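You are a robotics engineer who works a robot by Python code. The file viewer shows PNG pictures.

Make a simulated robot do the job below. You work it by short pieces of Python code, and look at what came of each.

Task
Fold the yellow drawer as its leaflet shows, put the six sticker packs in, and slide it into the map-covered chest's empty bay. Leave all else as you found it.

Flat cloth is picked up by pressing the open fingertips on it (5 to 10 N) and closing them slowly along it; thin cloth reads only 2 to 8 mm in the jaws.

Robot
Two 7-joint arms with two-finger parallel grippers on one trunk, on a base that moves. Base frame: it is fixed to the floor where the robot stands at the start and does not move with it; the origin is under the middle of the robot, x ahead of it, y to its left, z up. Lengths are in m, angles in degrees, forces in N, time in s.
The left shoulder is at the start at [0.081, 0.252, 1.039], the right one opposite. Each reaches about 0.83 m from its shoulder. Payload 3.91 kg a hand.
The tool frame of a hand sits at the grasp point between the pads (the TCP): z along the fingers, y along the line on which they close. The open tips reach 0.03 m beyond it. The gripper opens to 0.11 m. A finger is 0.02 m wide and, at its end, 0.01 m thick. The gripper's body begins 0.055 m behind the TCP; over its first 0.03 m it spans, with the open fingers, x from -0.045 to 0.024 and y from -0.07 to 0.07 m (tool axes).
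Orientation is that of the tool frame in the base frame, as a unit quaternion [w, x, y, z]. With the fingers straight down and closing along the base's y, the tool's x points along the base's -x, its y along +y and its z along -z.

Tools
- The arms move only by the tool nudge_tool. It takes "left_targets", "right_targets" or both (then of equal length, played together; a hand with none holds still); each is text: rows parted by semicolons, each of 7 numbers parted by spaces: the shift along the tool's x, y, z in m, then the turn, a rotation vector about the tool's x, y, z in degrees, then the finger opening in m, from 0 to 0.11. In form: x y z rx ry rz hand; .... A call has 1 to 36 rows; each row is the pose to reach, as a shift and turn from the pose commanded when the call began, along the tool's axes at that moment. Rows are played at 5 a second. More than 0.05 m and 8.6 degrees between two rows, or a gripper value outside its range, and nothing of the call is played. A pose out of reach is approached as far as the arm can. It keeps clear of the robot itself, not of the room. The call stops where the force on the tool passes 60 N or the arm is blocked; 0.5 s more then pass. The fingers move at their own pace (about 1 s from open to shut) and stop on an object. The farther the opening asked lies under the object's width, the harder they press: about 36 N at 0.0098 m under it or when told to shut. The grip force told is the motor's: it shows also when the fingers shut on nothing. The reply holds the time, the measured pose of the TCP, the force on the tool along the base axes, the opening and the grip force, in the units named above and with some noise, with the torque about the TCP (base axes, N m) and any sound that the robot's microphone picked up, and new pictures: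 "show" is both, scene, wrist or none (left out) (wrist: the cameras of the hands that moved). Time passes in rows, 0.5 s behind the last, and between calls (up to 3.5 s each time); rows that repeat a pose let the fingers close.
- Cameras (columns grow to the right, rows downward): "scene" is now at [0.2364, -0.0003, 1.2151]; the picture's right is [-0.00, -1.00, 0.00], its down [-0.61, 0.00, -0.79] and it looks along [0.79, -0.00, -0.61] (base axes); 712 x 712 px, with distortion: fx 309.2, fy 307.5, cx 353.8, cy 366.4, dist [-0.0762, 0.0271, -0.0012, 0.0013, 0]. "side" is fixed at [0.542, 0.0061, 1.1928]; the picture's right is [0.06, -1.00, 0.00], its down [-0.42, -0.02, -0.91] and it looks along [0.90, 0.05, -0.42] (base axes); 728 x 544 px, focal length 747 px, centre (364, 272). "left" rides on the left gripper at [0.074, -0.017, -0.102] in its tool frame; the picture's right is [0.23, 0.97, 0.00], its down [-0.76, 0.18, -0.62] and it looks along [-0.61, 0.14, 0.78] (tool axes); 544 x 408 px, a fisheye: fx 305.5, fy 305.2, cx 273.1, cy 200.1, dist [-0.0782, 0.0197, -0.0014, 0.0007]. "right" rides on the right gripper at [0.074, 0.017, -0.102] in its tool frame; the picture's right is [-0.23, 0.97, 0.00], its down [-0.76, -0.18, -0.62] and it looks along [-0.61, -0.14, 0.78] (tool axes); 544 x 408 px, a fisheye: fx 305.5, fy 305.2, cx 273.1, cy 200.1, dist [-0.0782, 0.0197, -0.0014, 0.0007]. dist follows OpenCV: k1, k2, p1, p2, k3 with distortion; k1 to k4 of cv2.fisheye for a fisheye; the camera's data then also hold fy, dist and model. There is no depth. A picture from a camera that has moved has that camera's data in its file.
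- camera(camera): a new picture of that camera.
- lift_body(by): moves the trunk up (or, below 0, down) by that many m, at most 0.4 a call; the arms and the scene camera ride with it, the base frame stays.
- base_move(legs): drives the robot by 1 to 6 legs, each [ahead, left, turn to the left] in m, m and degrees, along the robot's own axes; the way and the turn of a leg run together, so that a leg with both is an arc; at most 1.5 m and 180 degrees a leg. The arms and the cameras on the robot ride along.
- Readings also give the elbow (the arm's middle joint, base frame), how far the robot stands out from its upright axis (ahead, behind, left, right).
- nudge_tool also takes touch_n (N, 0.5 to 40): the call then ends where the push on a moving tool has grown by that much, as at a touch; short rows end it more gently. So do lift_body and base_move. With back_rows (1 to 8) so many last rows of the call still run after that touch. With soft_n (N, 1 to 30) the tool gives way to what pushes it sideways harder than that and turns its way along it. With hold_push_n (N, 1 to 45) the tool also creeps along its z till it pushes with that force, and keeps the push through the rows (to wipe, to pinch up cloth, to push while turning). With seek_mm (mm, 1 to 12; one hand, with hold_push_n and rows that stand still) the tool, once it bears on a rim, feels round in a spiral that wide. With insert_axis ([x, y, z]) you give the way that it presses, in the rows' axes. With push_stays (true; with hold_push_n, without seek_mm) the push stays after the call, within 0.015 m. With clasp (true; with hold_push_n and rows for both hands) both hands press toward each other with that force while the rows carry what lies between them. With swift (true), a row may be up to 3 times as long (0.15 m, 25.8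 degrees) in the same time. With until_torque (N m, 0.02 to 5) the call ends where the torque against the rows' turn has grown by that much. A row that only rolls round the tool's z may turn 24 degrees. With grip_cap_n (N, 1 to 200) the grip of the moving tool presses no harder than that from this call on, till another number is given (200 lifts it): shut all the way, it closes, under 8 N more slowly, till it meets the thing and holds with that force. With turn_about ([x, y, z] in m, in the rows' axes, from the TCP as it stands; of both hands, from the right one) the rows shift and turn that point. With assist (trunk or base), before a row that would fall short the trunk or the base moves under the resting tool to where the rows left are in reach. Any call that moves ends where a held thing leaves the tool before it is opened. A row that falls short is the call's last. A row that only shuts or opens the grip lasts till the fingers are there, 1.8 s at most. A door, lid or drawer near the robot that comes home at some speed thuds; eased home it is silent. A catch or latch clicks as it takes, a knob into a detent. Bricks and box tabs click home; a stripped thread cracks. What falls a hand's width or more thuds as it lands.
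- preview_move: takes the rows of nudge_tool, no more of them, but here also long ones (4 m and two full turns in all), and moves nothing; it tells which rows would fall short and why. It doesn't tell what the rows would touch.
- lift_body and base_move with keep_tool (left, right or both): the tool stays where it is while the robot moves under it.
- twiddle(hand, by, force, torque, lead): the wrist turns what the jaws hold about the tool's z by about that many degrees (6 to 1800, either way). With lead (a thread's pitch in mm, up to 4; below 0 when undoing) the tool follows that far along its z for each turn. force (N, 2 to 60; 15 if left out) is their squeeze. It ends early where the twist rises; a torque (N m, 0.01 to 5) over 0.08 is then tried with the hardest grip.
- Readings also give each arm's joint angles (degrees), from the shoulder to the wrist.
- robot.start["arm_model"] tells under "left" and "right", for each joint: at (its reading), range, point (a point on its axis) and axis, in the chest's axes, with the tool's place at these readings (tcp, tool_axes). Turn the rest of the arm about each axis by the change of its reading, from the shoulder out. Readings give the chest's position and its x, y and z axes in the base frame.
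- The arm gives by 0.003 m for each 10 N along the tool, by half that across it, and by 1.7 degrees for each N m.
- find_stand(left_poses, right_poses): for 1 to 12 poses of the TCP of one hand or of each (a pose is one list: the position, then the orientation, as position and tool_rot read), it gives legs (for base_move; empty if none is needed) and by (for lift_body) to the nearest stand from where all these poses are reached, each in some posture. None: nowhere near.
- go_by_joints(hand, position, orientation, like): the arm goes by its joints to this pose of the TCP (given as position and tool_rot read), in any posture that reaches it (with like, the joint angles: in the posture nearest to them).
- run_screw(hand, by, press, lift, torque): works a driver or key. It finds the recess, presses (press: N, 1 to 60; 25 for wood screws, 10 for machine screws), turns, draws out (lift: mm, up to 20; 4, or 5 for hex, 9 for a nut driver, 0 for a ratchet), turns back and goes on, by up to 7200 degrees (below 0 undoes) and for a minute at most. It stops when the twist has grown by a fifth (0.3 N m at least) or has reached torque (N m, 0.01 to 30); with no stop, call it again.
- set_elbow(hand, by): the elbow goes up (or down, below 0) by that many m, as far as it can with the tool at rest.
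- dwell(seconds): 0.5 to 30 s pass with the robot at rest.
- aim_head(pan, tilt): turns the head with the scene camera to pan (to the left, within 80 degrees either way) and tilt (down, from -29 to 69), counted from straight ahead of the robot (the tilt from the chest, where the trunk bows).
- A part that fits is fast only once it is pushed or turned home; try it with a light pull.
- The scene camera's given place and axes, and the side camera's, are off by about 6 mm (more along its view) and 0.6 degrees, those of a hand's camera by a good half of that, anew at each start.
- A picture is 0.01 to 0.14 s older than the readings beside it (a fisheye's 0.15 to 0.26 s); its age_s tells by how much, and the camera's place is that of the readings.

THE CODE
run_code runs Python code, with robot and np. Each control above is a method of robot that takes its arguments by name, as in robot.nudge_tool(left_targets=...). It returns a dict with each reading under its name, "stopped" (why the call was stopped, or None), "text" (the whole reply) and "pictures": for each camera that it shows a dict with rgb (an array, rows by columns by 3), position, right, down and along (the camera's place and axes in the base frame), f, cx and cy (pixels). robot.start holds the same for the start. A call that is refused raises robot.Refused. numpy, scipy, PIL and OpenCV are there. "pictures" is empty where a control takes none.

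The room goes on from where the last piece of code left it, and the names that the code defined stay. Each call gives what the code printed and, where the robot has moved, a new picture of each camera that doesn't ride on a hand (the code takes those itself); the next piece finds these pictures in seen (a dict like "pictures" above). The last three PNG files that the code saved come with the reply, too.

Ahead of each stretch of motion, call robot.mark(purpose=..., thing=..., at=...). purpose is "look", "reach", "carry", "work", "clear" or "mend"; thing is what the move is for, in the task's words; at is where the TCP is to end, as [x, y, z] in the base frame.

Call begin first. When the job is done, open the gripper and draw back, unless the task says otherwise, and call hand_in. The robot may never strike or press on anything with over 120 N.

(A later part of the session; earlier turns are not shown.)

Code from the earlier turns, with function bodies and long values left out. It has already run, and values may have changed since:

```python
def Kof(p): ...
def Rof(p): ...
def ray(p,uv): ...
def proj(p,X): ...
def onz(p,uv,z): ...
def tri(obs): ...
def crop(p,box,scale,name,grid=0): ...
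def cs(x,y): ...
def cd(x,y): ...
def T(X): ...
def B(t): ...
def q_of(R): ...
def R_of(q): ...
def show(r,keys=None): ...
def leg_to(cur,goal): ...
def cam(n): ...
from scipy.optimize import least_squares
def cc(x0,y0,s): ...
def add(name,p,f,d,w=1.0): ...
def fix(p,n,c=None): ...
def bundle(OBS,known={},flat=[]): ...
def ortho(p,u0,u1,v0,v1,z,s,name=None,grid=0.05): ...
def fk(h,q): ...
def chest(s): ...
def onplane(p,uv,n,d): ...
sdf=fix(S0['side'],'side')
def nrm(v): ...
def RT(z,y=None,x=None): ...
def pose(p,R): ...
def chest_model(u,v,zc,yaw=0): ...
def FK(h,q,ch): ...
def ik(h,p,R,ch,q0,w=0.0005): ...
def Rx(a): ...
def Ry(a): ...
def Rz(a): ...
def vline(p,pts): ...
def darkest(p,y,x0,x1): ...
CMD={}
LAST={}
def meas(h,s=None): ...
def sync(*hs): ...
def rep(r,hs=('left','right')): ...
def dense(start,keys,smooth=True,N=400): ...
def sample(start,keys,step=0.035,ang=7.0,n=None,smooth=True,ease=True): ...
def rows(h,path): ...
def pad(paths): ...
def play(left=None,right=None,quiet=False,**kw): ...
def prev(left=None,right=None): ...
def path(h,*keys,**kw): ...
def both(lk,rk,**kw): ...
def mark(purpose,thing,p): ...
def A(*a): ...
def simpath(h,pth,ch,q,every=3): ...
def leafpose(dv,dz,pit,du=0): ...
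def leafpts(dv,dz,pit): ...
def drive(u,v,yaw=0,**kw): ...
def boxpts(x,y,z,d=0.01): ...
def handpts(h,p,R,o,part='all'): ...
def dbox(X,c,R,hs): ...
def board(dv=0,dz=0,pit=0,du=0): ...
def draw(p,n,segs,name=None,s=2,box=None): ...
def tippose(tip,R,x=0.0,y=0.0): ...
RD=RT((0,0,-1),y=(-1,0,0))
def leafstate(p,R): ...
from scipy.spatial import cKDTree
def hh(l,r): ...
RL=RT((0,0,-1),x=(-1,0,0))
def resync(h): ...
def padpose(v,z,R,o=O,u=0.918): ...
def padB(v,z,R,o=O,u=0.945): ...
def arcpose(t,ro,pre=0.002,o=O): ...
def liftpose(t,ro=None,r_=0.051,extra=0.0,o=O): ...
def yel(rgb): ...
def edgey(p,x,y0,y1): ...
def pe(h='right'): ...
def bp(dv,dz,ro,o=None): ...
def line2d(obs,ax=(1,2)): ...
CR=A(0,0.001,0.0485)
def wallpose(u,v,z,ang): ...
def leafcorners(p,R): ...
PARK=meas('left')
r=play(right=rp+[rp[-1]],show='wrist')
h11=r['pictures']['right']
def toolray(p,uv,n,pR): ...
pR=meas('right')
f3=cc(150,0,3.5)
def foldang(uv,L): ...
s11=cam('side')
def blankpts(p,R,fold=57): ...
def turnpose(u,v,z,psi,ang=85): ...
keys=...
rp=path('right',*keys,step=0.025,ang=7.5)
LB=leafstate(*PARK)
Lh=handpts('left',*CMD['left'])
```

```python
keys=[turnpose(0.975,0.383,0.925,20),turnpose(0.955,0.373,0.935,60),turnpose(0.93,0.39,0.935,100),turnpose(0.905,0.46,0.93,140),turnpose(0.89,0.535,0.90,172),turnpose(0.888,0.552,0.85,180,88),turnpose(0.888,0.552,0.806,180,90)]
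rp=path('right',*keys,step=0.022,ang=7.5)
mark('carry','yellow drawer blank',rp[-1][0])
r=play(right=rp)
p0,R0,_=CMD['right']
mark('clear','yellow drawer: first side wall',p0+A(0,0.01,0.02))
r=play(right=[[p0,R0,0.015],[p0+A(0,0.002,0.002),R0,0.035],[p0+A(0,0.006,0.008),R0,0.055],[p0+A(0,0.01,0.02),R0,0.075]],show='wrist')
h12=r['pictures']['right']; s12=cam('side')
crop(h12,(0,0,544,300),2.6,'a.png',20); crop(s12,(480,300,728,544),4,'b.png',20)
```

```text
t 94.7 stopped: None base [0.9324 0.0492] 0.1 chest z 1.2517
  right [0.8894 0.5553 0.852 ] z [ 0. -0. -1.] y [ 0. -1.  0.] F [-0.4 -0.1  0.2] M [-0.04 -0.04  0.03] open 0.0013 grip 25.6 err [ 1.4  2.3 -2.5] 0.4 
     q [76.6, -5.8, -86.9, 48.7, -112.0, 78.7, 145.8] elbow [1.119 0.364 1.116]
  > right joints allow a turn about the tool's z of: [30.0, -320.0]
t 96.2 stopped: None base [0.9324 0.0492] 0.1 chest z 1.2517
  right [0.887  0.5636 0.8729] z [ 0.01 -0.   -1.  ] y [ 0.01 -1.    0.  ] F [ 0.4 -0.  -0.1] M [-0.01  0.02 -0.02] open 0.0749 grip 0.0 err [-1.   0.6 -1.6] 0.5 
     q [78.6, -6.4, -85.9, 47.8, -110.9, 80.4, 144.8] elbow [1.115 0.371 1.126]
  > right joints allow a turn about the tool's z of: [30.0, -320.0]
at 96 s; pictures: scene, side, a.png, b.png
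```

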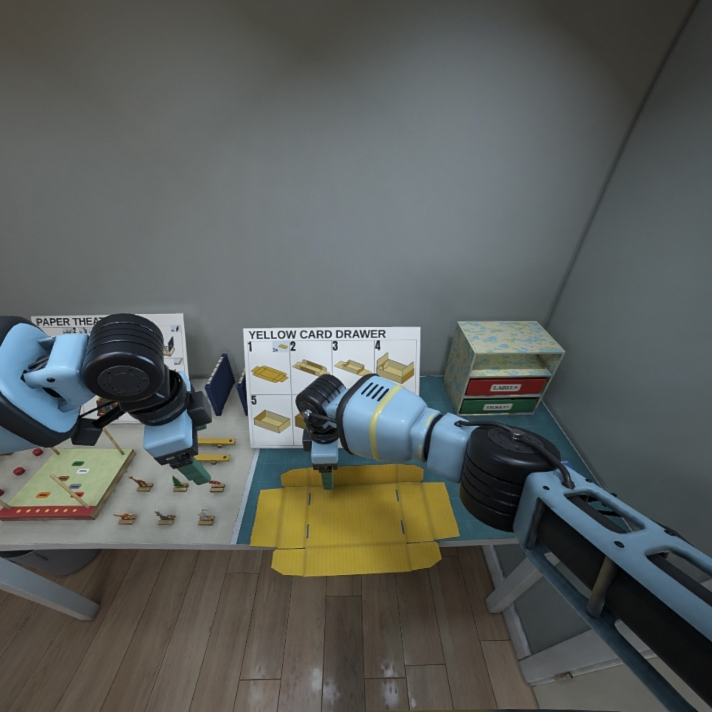

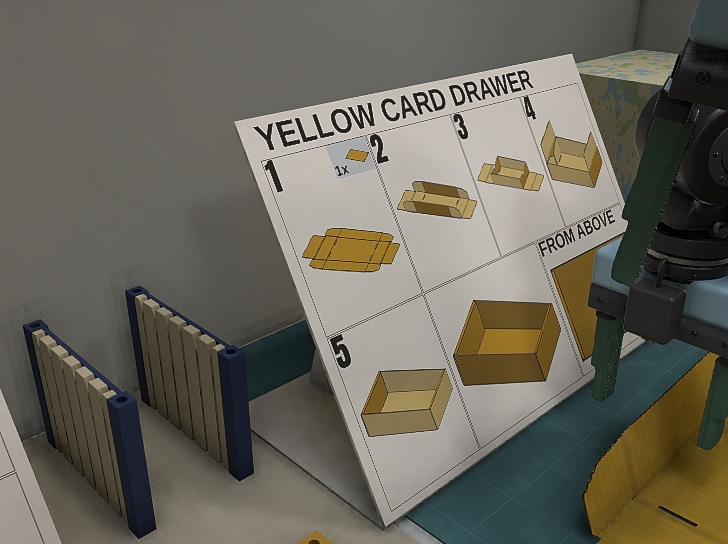

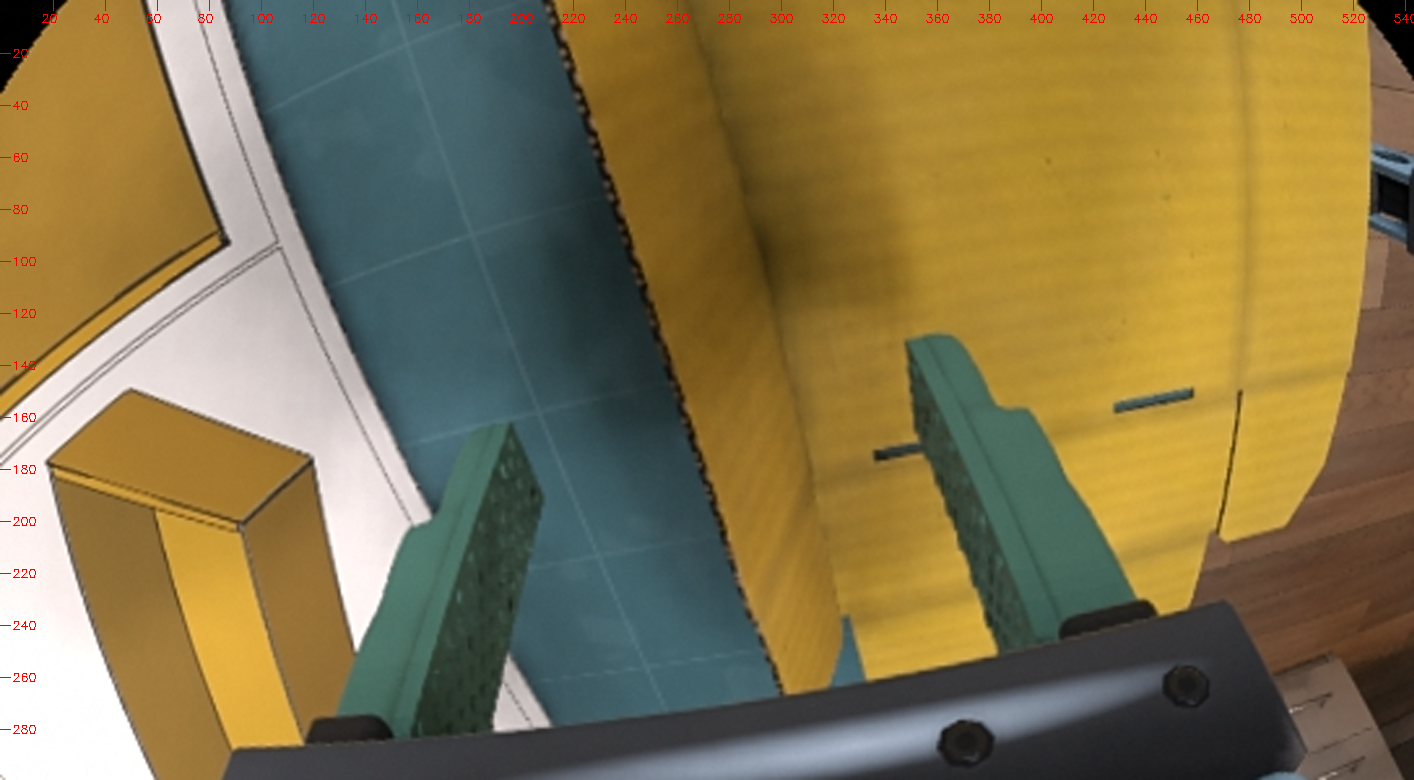

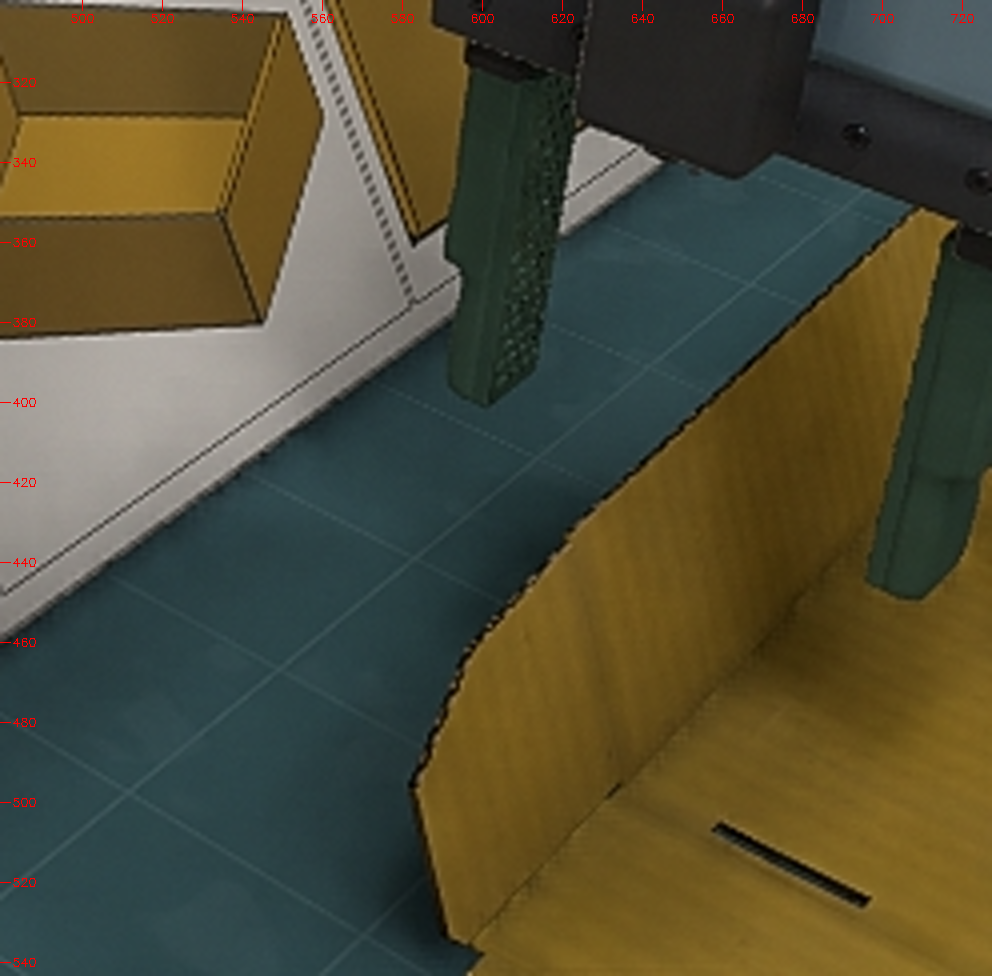

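```python
BX=dict(u=0.938,v=0.487,yaw=0.0,N=0.0,F=75.0,eNL=0,eNR=0,eFL=0,eFR=0,oL=0,sL=0,iL=0,oR=0,sR=0,iR=0,z=0.8037)
HA,HB,HW,HE=0.102,0.066,0.052,0.099
def boxmodel(b):
    out={}; M=Rz(b['yaw']); c=A(b['u'],b['v'],b['z']); W=lambda X:c+np.array(X,float)@M.T
    out['floor']=W([(-HA,-HB,0),(HA,-HB,0),(HA,HB,0),(-HA,HB,0),(-HA,-HB,0)])
    for sn,sb in(('N',-1),('F',1)):
        t=np.radians(b[sn]); w=A(0,sb*np.cos(t),np.sin(t)); nin=A(0,-sb*np.sin(t),np.cos(t)); o=A(0,sb*HB,0)
        out[sn]=W([o+A(-HE,0,0),o+A(-HE,0,0)+w*HW,o+A(HE,0,0)+w*HW,o+A(HE,0,0)])
        for en,sa in(('L',-1),('R',1)):
            e=np.radians(b['e'+sn+en]); d=A(sa,0,0)*np.cos(e)+nin*np.sin(e); oe=o+A(sa*HE,0,0)
            out['e'+sn+en]=W([oe+d*x+w*y for x,y in((0,0.051),(0.037,0.049),(0.0625,0.036),(0.0625,0.007),(0.057,0.0025),(0,0.0025))])
    for en,sa in(('L',-1),('R',1)):
        o=A(sa*HA,0,0); t=0
        for nm,L,h0,h1 in(('o',0.0515,0.0675,0.0675),('s',0.006,0.066,0.066),('i',0.05,0.0655,0.063)):
            t+=np.radians(b[nm+en]); o2=o+L*A(sa*np.cos(t),0,np.sin(t))
            out[nm+en]=W([o+A(0,-h0,0),o2+A(0,-h1,0),o2+A(0,h1,0),o+A(0,h0,0)]); o=o2
        for sb,n in((-1,'n'),(1,'f')): out['slot'+en+n]=W([(sa*0.097,sb*0.0215,0),(sa*0.097,sb*0.0485,0)])
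    return out
def fitbox(obs,free,b=None):
    b=dict(b or BX); sc_=np.array([0.001 if k in 'uvz' and len(k)==1 else 1.0 for k in free])
    def res(x):
        bb=dict(b,**dict(zip(free,x*sc_))); m=boxmodel(bb); o=[]
        for p,n,part,idx,uv in obs:
            q=fix(p,n)
            if isinstance(idx,int): o+=list(proj(q,B(m[part][idx]))-uv)
            else:
                x_=proj(q,B(np.linspace(m[part][idx[0]],m[part][idx[1]],40))); d=np.linalg.norm(x_-uv,axis=1); i=min(max(int(d.argmin()),1),38); t=nrm(x_[i+1]-x_[i-1]); e=np.array(uv)-x_[i]; o.append(t[0]*e[1]-t[1]*e[0])
        return np.array(o)
    s=least_squares(res,np.array([b[k] for k in free])/sc_); b.update(dict(zip(free,map(float,s.x*sc_)))); print({k:round(b[k],4) for k in free},'res',s.fun.round(1)); return b
def over(p,n,name,s,box=None,b=None): return draw(p,n,list(boxmodel(b or BX).values()),name,s,box)
fa=cc(0,0,2.6); fb=cc(480,300,4)
obs=[(h12,'right','slotLn',0,fa(1115,407)),(h12,'right','slotLn',1,fa(1193,393)),(h12,'right','slotLf',1,fa(875,456)),(h12,'right','F',(1,2),fa(640,275)),(h12,'right','F',(1,2),fa(556,10)),(h12,'right','N',(1,2),fa(1367,100)),
(s12,'side','slotLf',1,fb(715,827)),(s12,'side','slotLf',0,fb(868,902)),(s12,'side','F',(1,2),fb(750,362)),(s12,'side','F',(1,2),fb(900,224)),(s12,'side','F',(1,2),fb(610,492))]
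BX=fitbox(obs,['u','v','yaw','F'])
over(h12,'right','a.png',2.6,(0,0,544,300)); over(s12,'side','b.png',4,(480,300,728,544)); over(cam('scene'),'scene','c.png',5,(235,450,475,590))
```

```text
{'u': 0.9395, 'v': 0.483, 'yaw': 1.4215, 'F': 67.2058} res [ 1.4 -1.4  0.9 -1.4  2.5 -2.7 -1.7 -1.3 -1.1 -2.5  1.3 -4.1  1.7  2.4  1.9  3. ]
at 96 s; pictures: a.png, b.png, c.png
```

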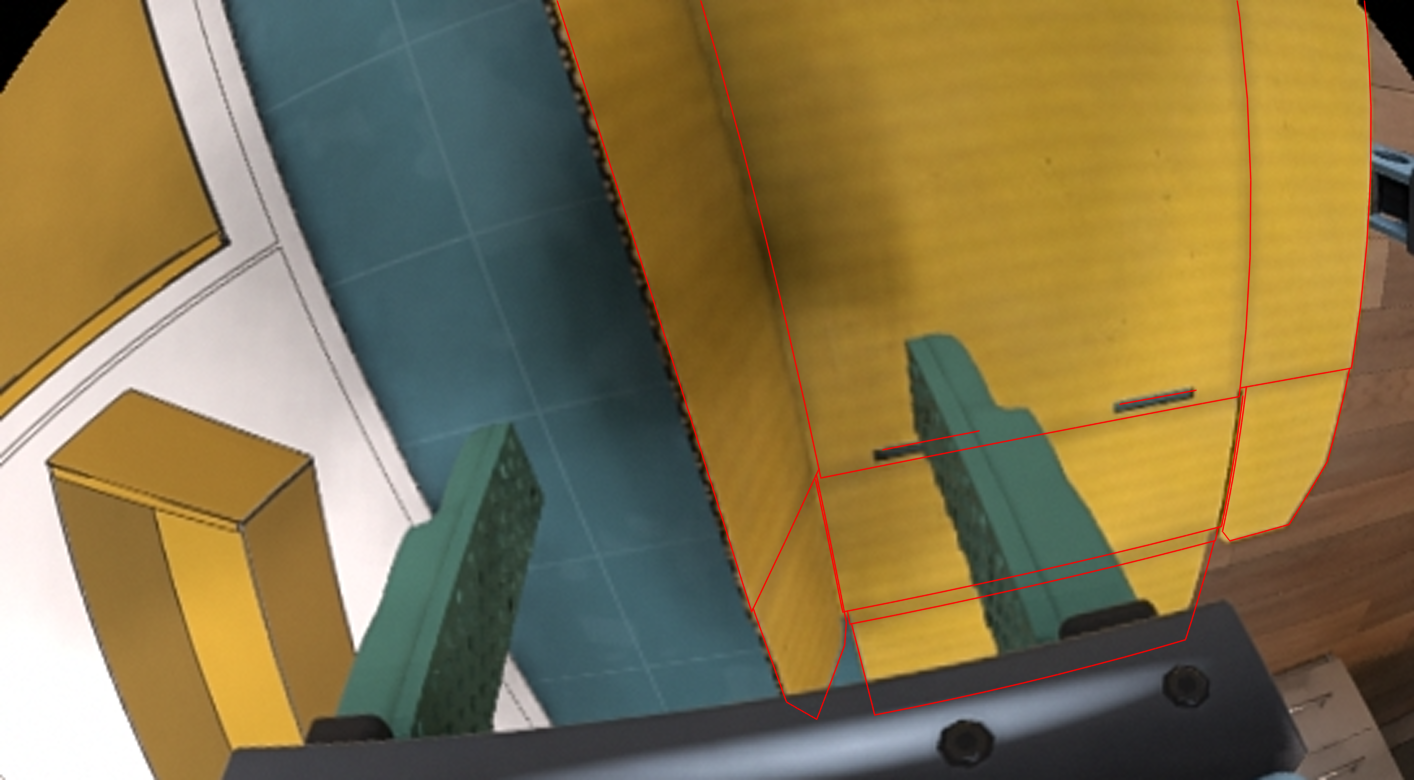

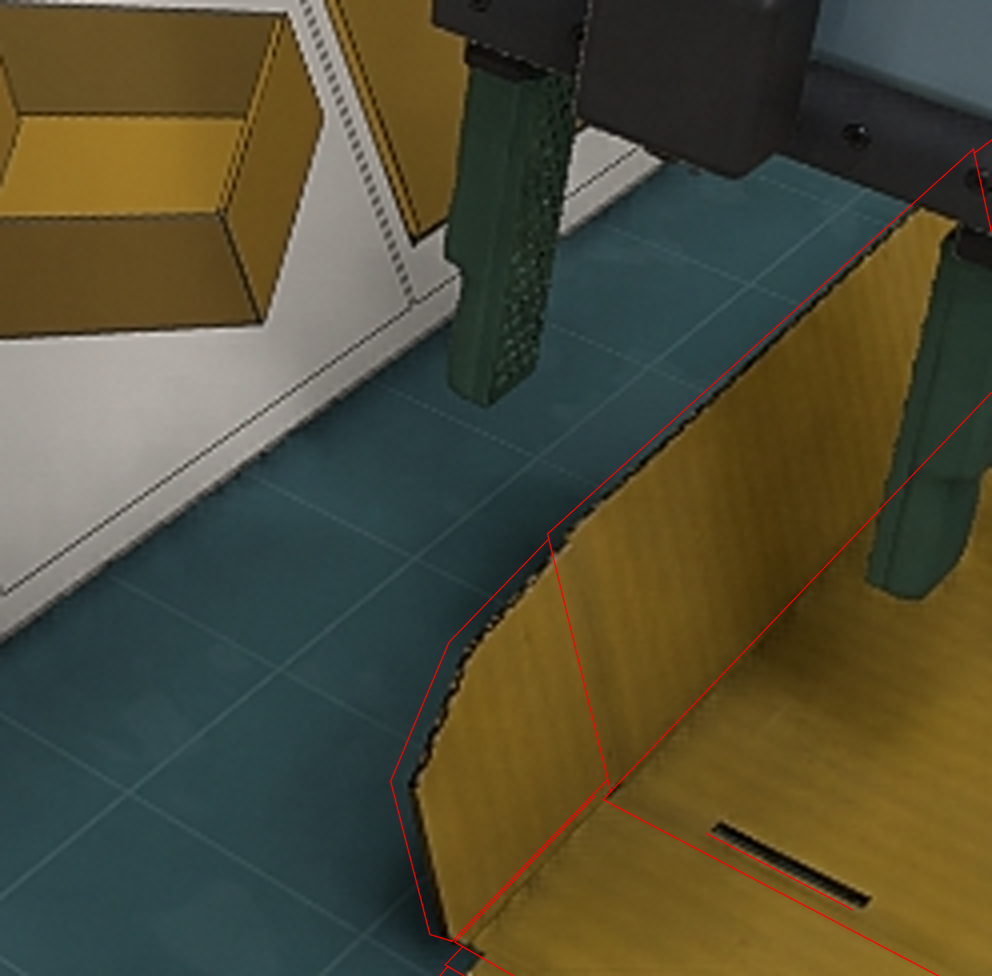

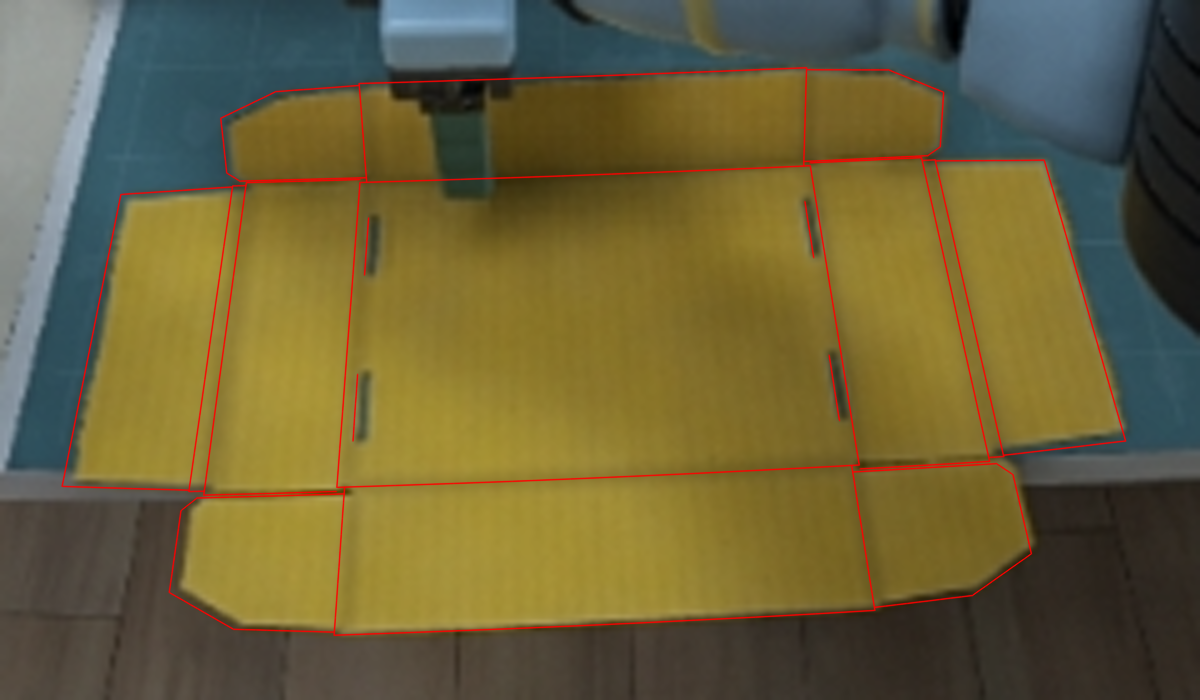

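```python
sync()
RW=Rz(1.0)@Rx(50)@RL; yv,zv=RW[:,1],RW[:,2]; E0=A(0.89,0.3645,0.8026)
def Bpose(edge,depth,o,gap=0.0,R=None):
    R=RW if R is None else R; tip=edge+R[:,2]*depth-R[:,1]*gap; return [tip-R@A(0,-o/2-0.001,0.03),R,o]
pre=Bpose(E0,-0.02,0.075,0.008); pin=Bpose(E0,0.03,0.075,0.006)
lk=[(A(0.78,0.38,0.96),Rx(30)@Rz(-82)@RD,0.08),pre]
RS=Rz(-150)@RL
rk=[(A(0.90,0.56,0.905),CMD['right'][1],0.06),(A(1.02,0.54,0.94),Rz(-165)@RL,0.03),(A(1.13,0.50,0.93),RS,0.0)]
mv=both(lk,rk,step=0.032); print([round(hh(a,b),3) for a,b in zip(mv['left'],mv['right'])])
def lwall(u,v,z,ang,dep=0.052): R=Rx(90-ang)@RL; return [A(u,v,z)-R@A(0,0,dep),R,0.0]
ext=sample(mv['left'][-1],[pin,lwall(0.89,0.408,0.805,40),lwall(0.89,0.402,0.805,90),lwall(0.89,0.40,0.805,137)])
prev(left=mv['left']+ext,right=mv['right']); q=simpath('left',mv['left']+ext,chest(LAST['r']),LAST['r']['left_joint angles'],4)
```

```text
[0.098, 0.106, 0.121, 0.135, 0.15, 0.166, 0.181, 0.19, 0.197, 0.201, 0.202]
preview 30 rows: every row is in reach
0 [0.707 0.451 1.06 ] [ 97.  54. -86. 125.  77. -89.  -0.] el [0.43 0.28 1.23] wr [0.71 0.41 1.25] 0 0
4 [0.77  0.386 0.972] [ 84.  45. -98. 141.  39. -91.  17.] el [0.46 0.31 1.17] wr [0.77 0.3  1.14] 0 0
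8 [0.855 0.352 0.887] [  71.   22. -115.  130.    6. -104.   27.] el [0.58 0.33 1.08] wr [0.86 0.22 1.02] 0 0
12 [0.89  0.385 0.828] [  68.   15. -118.  112.   -0.  -97.   28.] el [0.62 0.33 1.06] wr [0.89 0.24 0.95] 0 0
16 [0.89  0.371 0.844] [  70.   18. -113.  118.   12.  -94.   23.] el [0.6  0.34 1.07] wr [0.89 0.25 0.99] 0 0
20 [0.89  0.393 0.856] [ 74.  21. -99. 111.  48. -83.   5.] el [0.59 0.35 1.1 ] wr [0.89 0.36 1.04] 0 0
24 [0.89  0.414 0.855] [ 73.  17. -90.  88.  79. -86. -18.] el [0.61 0.35 1.1 ] wr [0.89 0.47 1.04] 0 0
28 [0.89  0.436 0.843] [  71.    3.  -86.   49.   98. -103.  -43.] el [0.69 0.36 1.08] wr [0.89 0.57 0.98] 0 0
29 [0.89  0.438 0.84 ] [  71.   -0.  -86.   41.   98. -105.  -47.] el [0.71 0.35 1.08] wr [0.89 0.58 0.97] 0 0
at 96 s; pictures: scene, side
```

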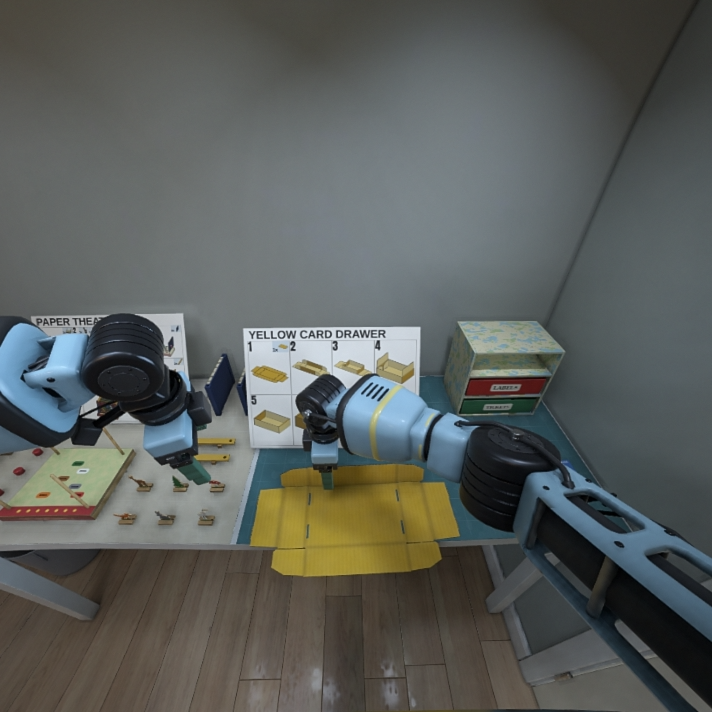

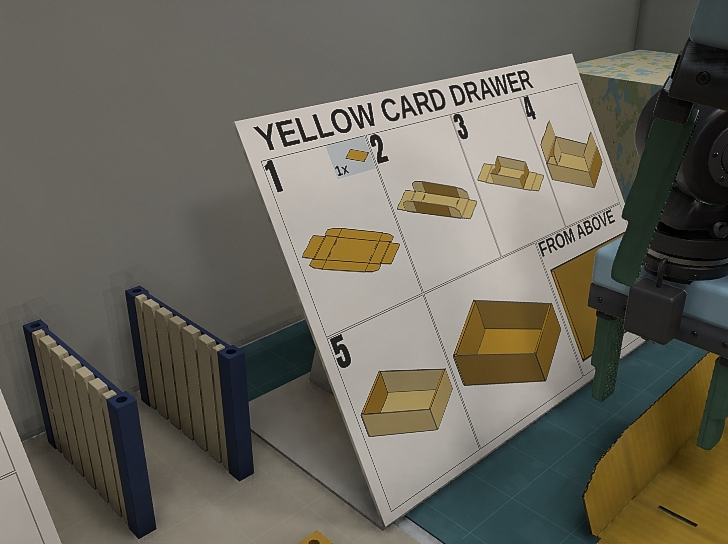

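```python
mark('reach','yellow drawer: second side wall',pin[0])
r=play(**mv,show='wrist'); h13=r['pictures']
over(h13['left'],'left','a.png',2.6,(0,0,544,300)); over(h13['right'],'right','b.png',2.6,(0,0,544,300))
```

```text
t 98.8 stopped: None base [0.9323 0.0491] 0.1 chest z 1.2516
  left [0.8921 0.3446 0.8568] z [-0.02  0.77 -0.64] y [-0.02  0.64  0.77] F [ 0.5 -0.7 -0.2] M [ 0.01 -0.01 -0.03] open 0.0761 grip 0.0 err [ 1.8 -1.2 -1.3] 0.5 
     q [66.9, 13.7, -118.8, 120.8, -0.6, -106.8, 28.6] elbow [0.624 0.331 1.052]
  right [1.1292 0.5003 0.9321] z [-0.    0.01 -1.  ] y [ 0.49 -0.87 -0.01] F [-1.1  0.   0.3] M [-0.02  0.05 -0.02] open 0.0001 grip 27.8 err [-0.8  0.3  2.1] 0.7 
     q [81.1, 41.2, -85.1, 100.7, -106.2, 84.3, 120.1] elbow [1.38  0.321 1.161]
  > left joints allow a turn about the tool's z of: [240.0, -190.0]
  > right joints allow a turn about the tool's z of: [50.0, -290.0]
at 99 s; pictures: scene, side, a.png, b.png
```

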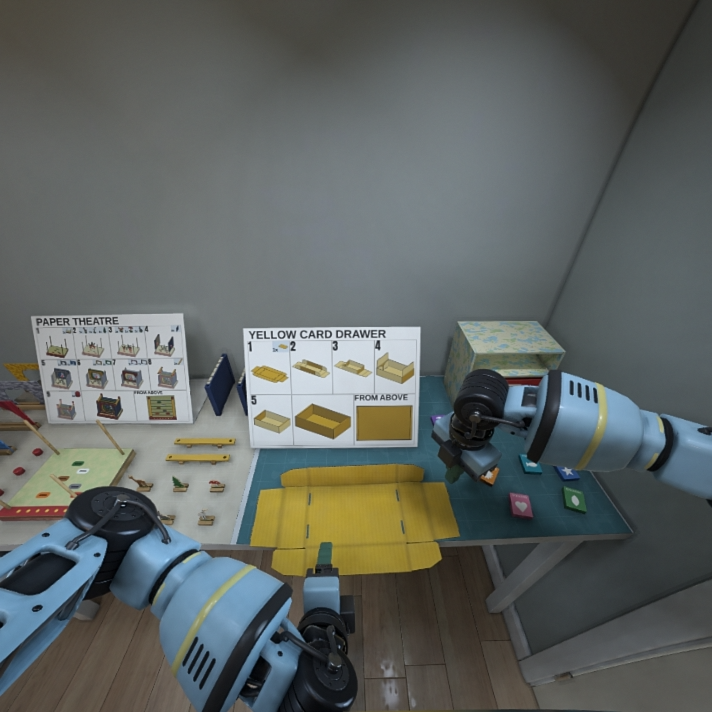

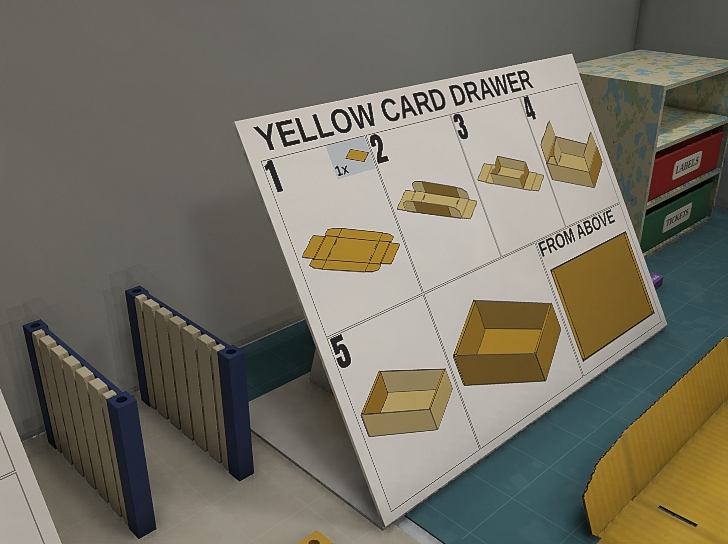

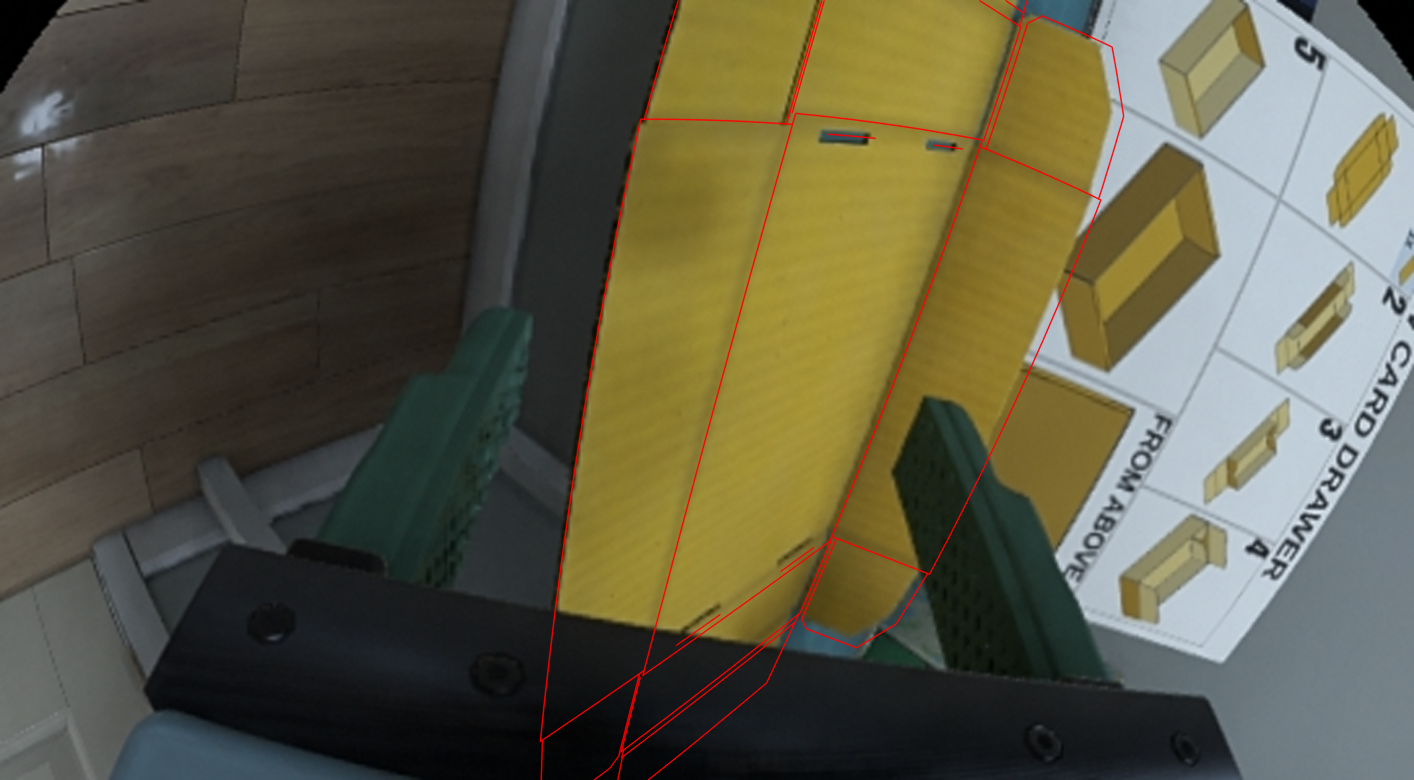

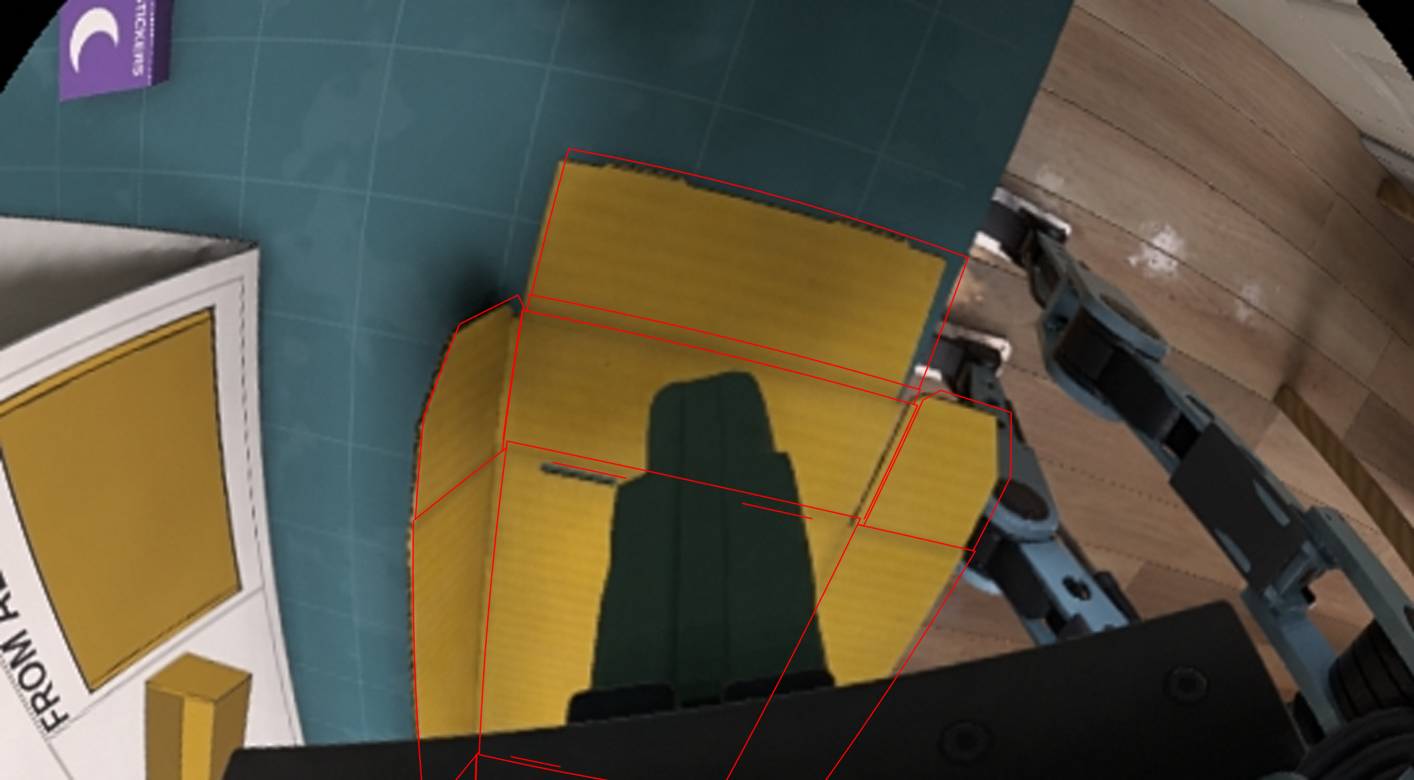

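```python
sync('left')
E1=E0+A(0,0.003,0.035)
lp=path('left',pin,step=0.02)+sample(pin,[Bpose(E0+A(0,0,0.004),0.031,0.072,0.0),Bpose(E0+A(0,0.001,0.018),0.031,0.062,0.0),Bpose(E1,0.031,0.048,0.0)],step=0.013,ease=False)
for o,g in((0.034,-0.004),(0.021,-0.004),(0.009,-0.003),(0.0,-0.001),(0.0,0)): lp.append(Bpose(E1,0.031,o,g))
mark('work','yellow drawer: second side wall',lp[-1][0])
r=play(left=lp,show='wrist'); h14=r['pictures']['left']
p,R=meas('left'); c=p+R@A(0,0,0.051); print(c)
b=dict(BX,N=40,v=c[1]+0.066+0.0012)
over(h14,'left','a.png',2.6,(0,0,544,300),b); over(cam('right'),'right','b.png',2.6,(0,0,544,300),b)
```

```text
t 101.4 stopped: None base [0.9324 0.0492] 0.1 chest z 1.2514
  left [0.8892 0.3711 0.8382] z [-0.01  0.77 -0.64] y [-0.01  0.64  0.77] F [-0.3  0.4  1.6] M [0.2  0.05 0.02] open 0.0039 grip 8.5 err [-0.8  2.2  0.5] 0.5 
     q [67.9, 15.2, -118.9, 116.1, -0.9, -100.0, 27.9] elbow [0.616 0.333 1.058]
  > left joints allow a turn about the tool's z of: [230.0, -200.0]
[0.8887 0.4103 0.8055]
at 101 s; pictures: scene, side, a.png, b.png
```

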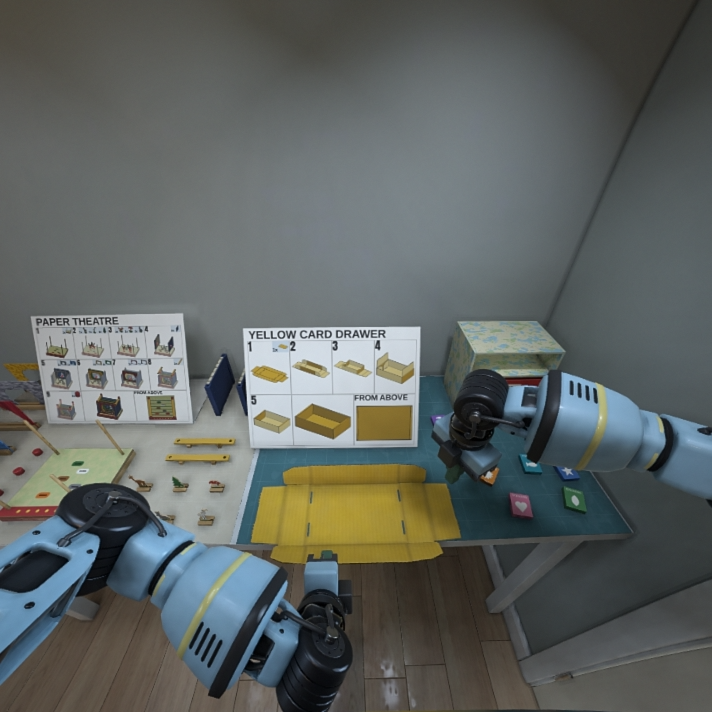

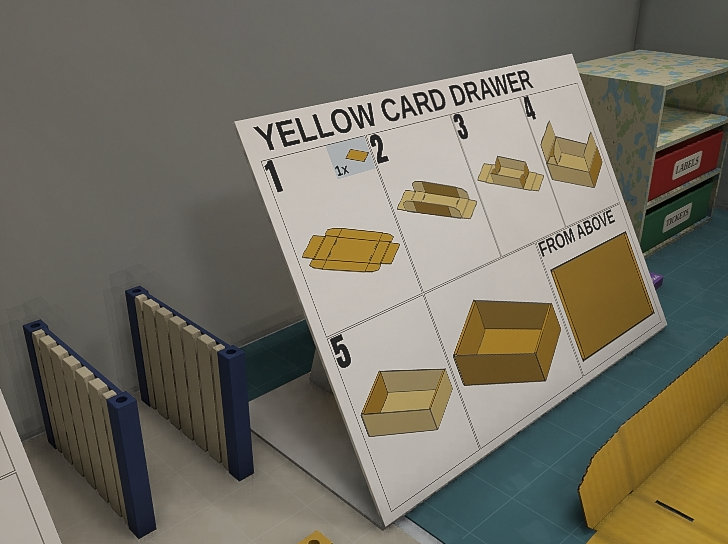

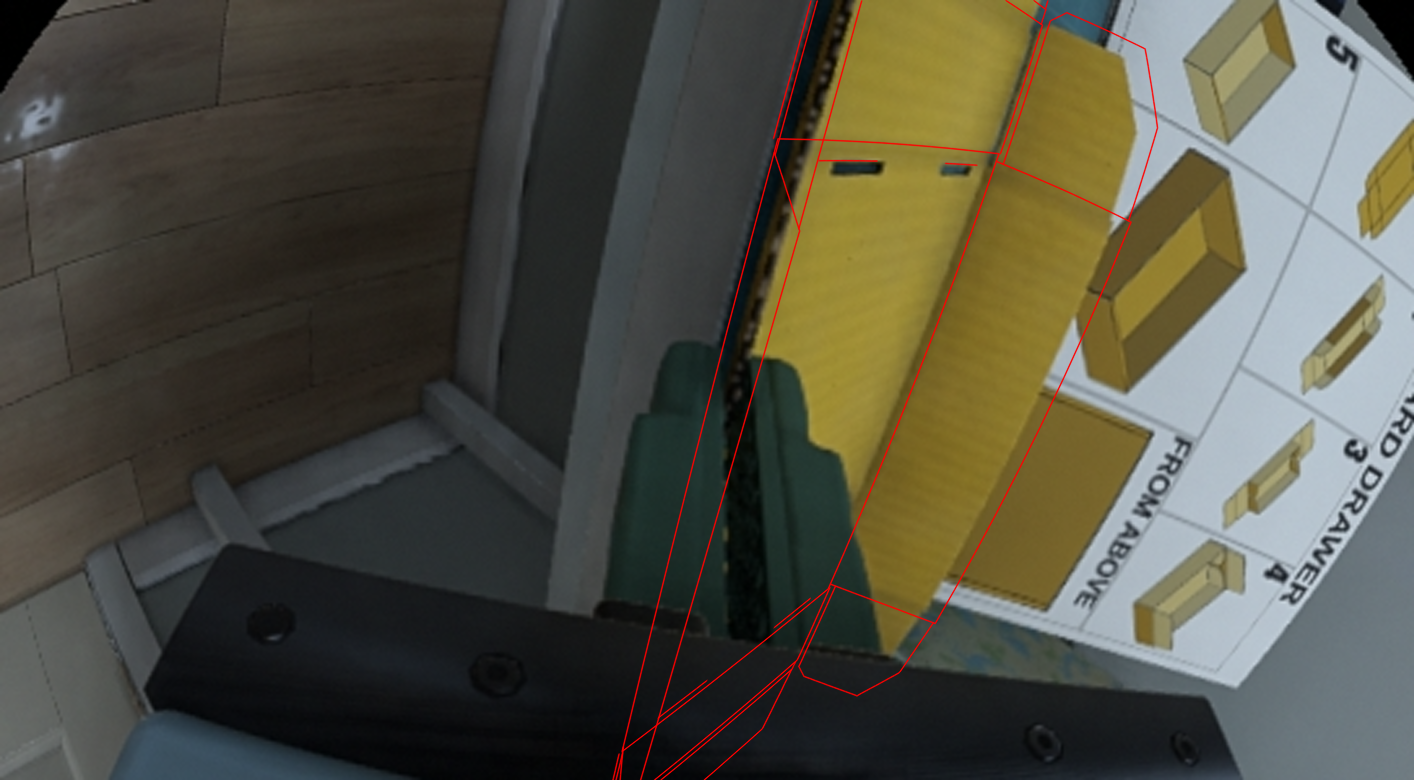

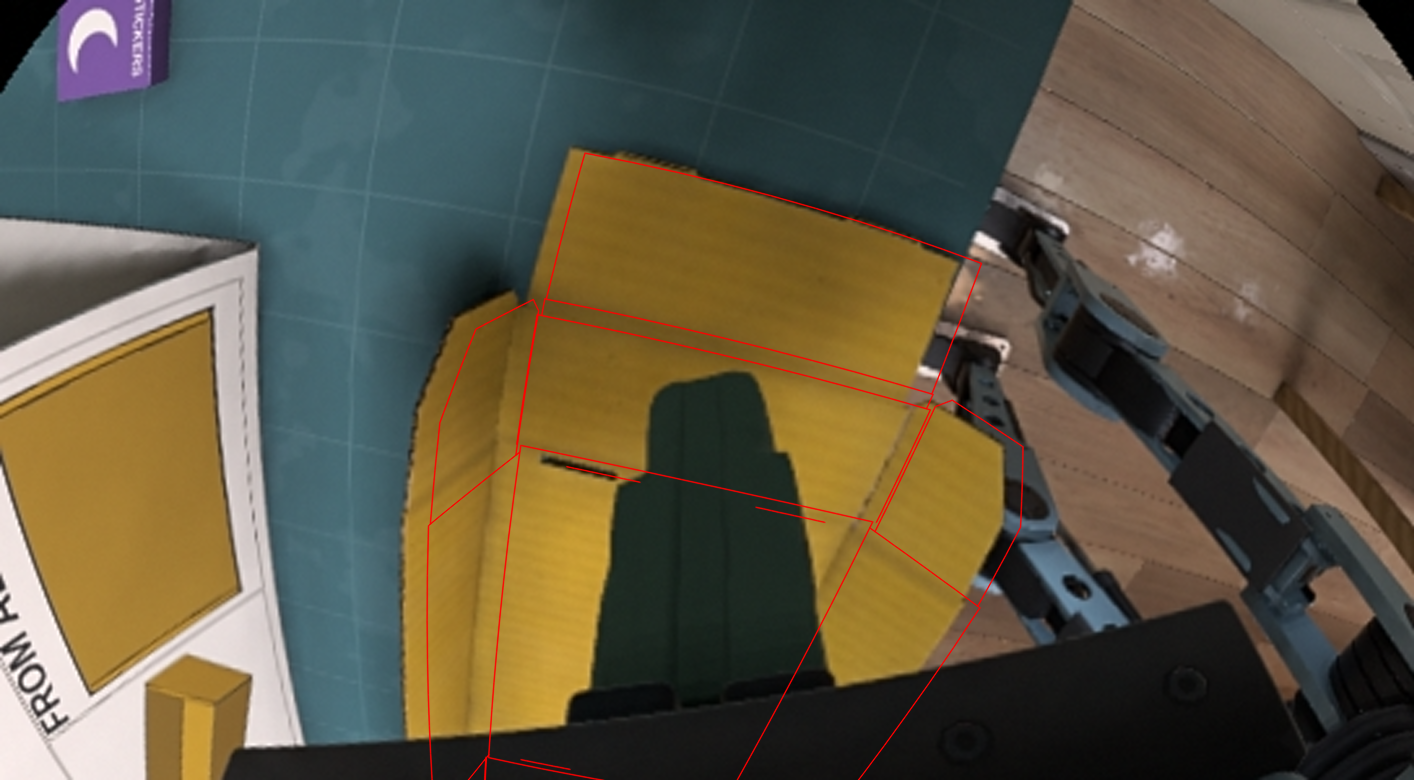

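```python
r=robot.dwell(seconds=0.5); rep(r,('left',))
h14=cam('left'); g14=cam('right'); s14=cam('side')
crop(h14,(220,0,470,260),4,'a.png',20); crop(g14,(130,30,420,290),4,'b.png',20); crop(s14,(560,320,728,544),4,'c.png',20)
```

```text
t 101.9 stopped: None base [0.9324 0.0492] 0.1 chest z 1.2514
  left [0.8892 0.3711 0.8383] z [-0.01  0.77 -0.64] y [-0.    0.64  0.77] F [-0.3  0.2  0.7] M [0.19 0.03 0.02] open 0.0039 grip 8.2 err [-0.8  2.2  0.6] 0.6 
     q [67.9, 15.1, -118.9, 116.2, -0.8, -100.0, 27.9] elbow [0.614 0.332 1.057]
  > left_mean force [0.07, 0.73, 0.93]
  > right_mean force [0.48, 0.23, 0.36]
at 102 s; pictures: scene, side, a.png, b.png, c.png
```

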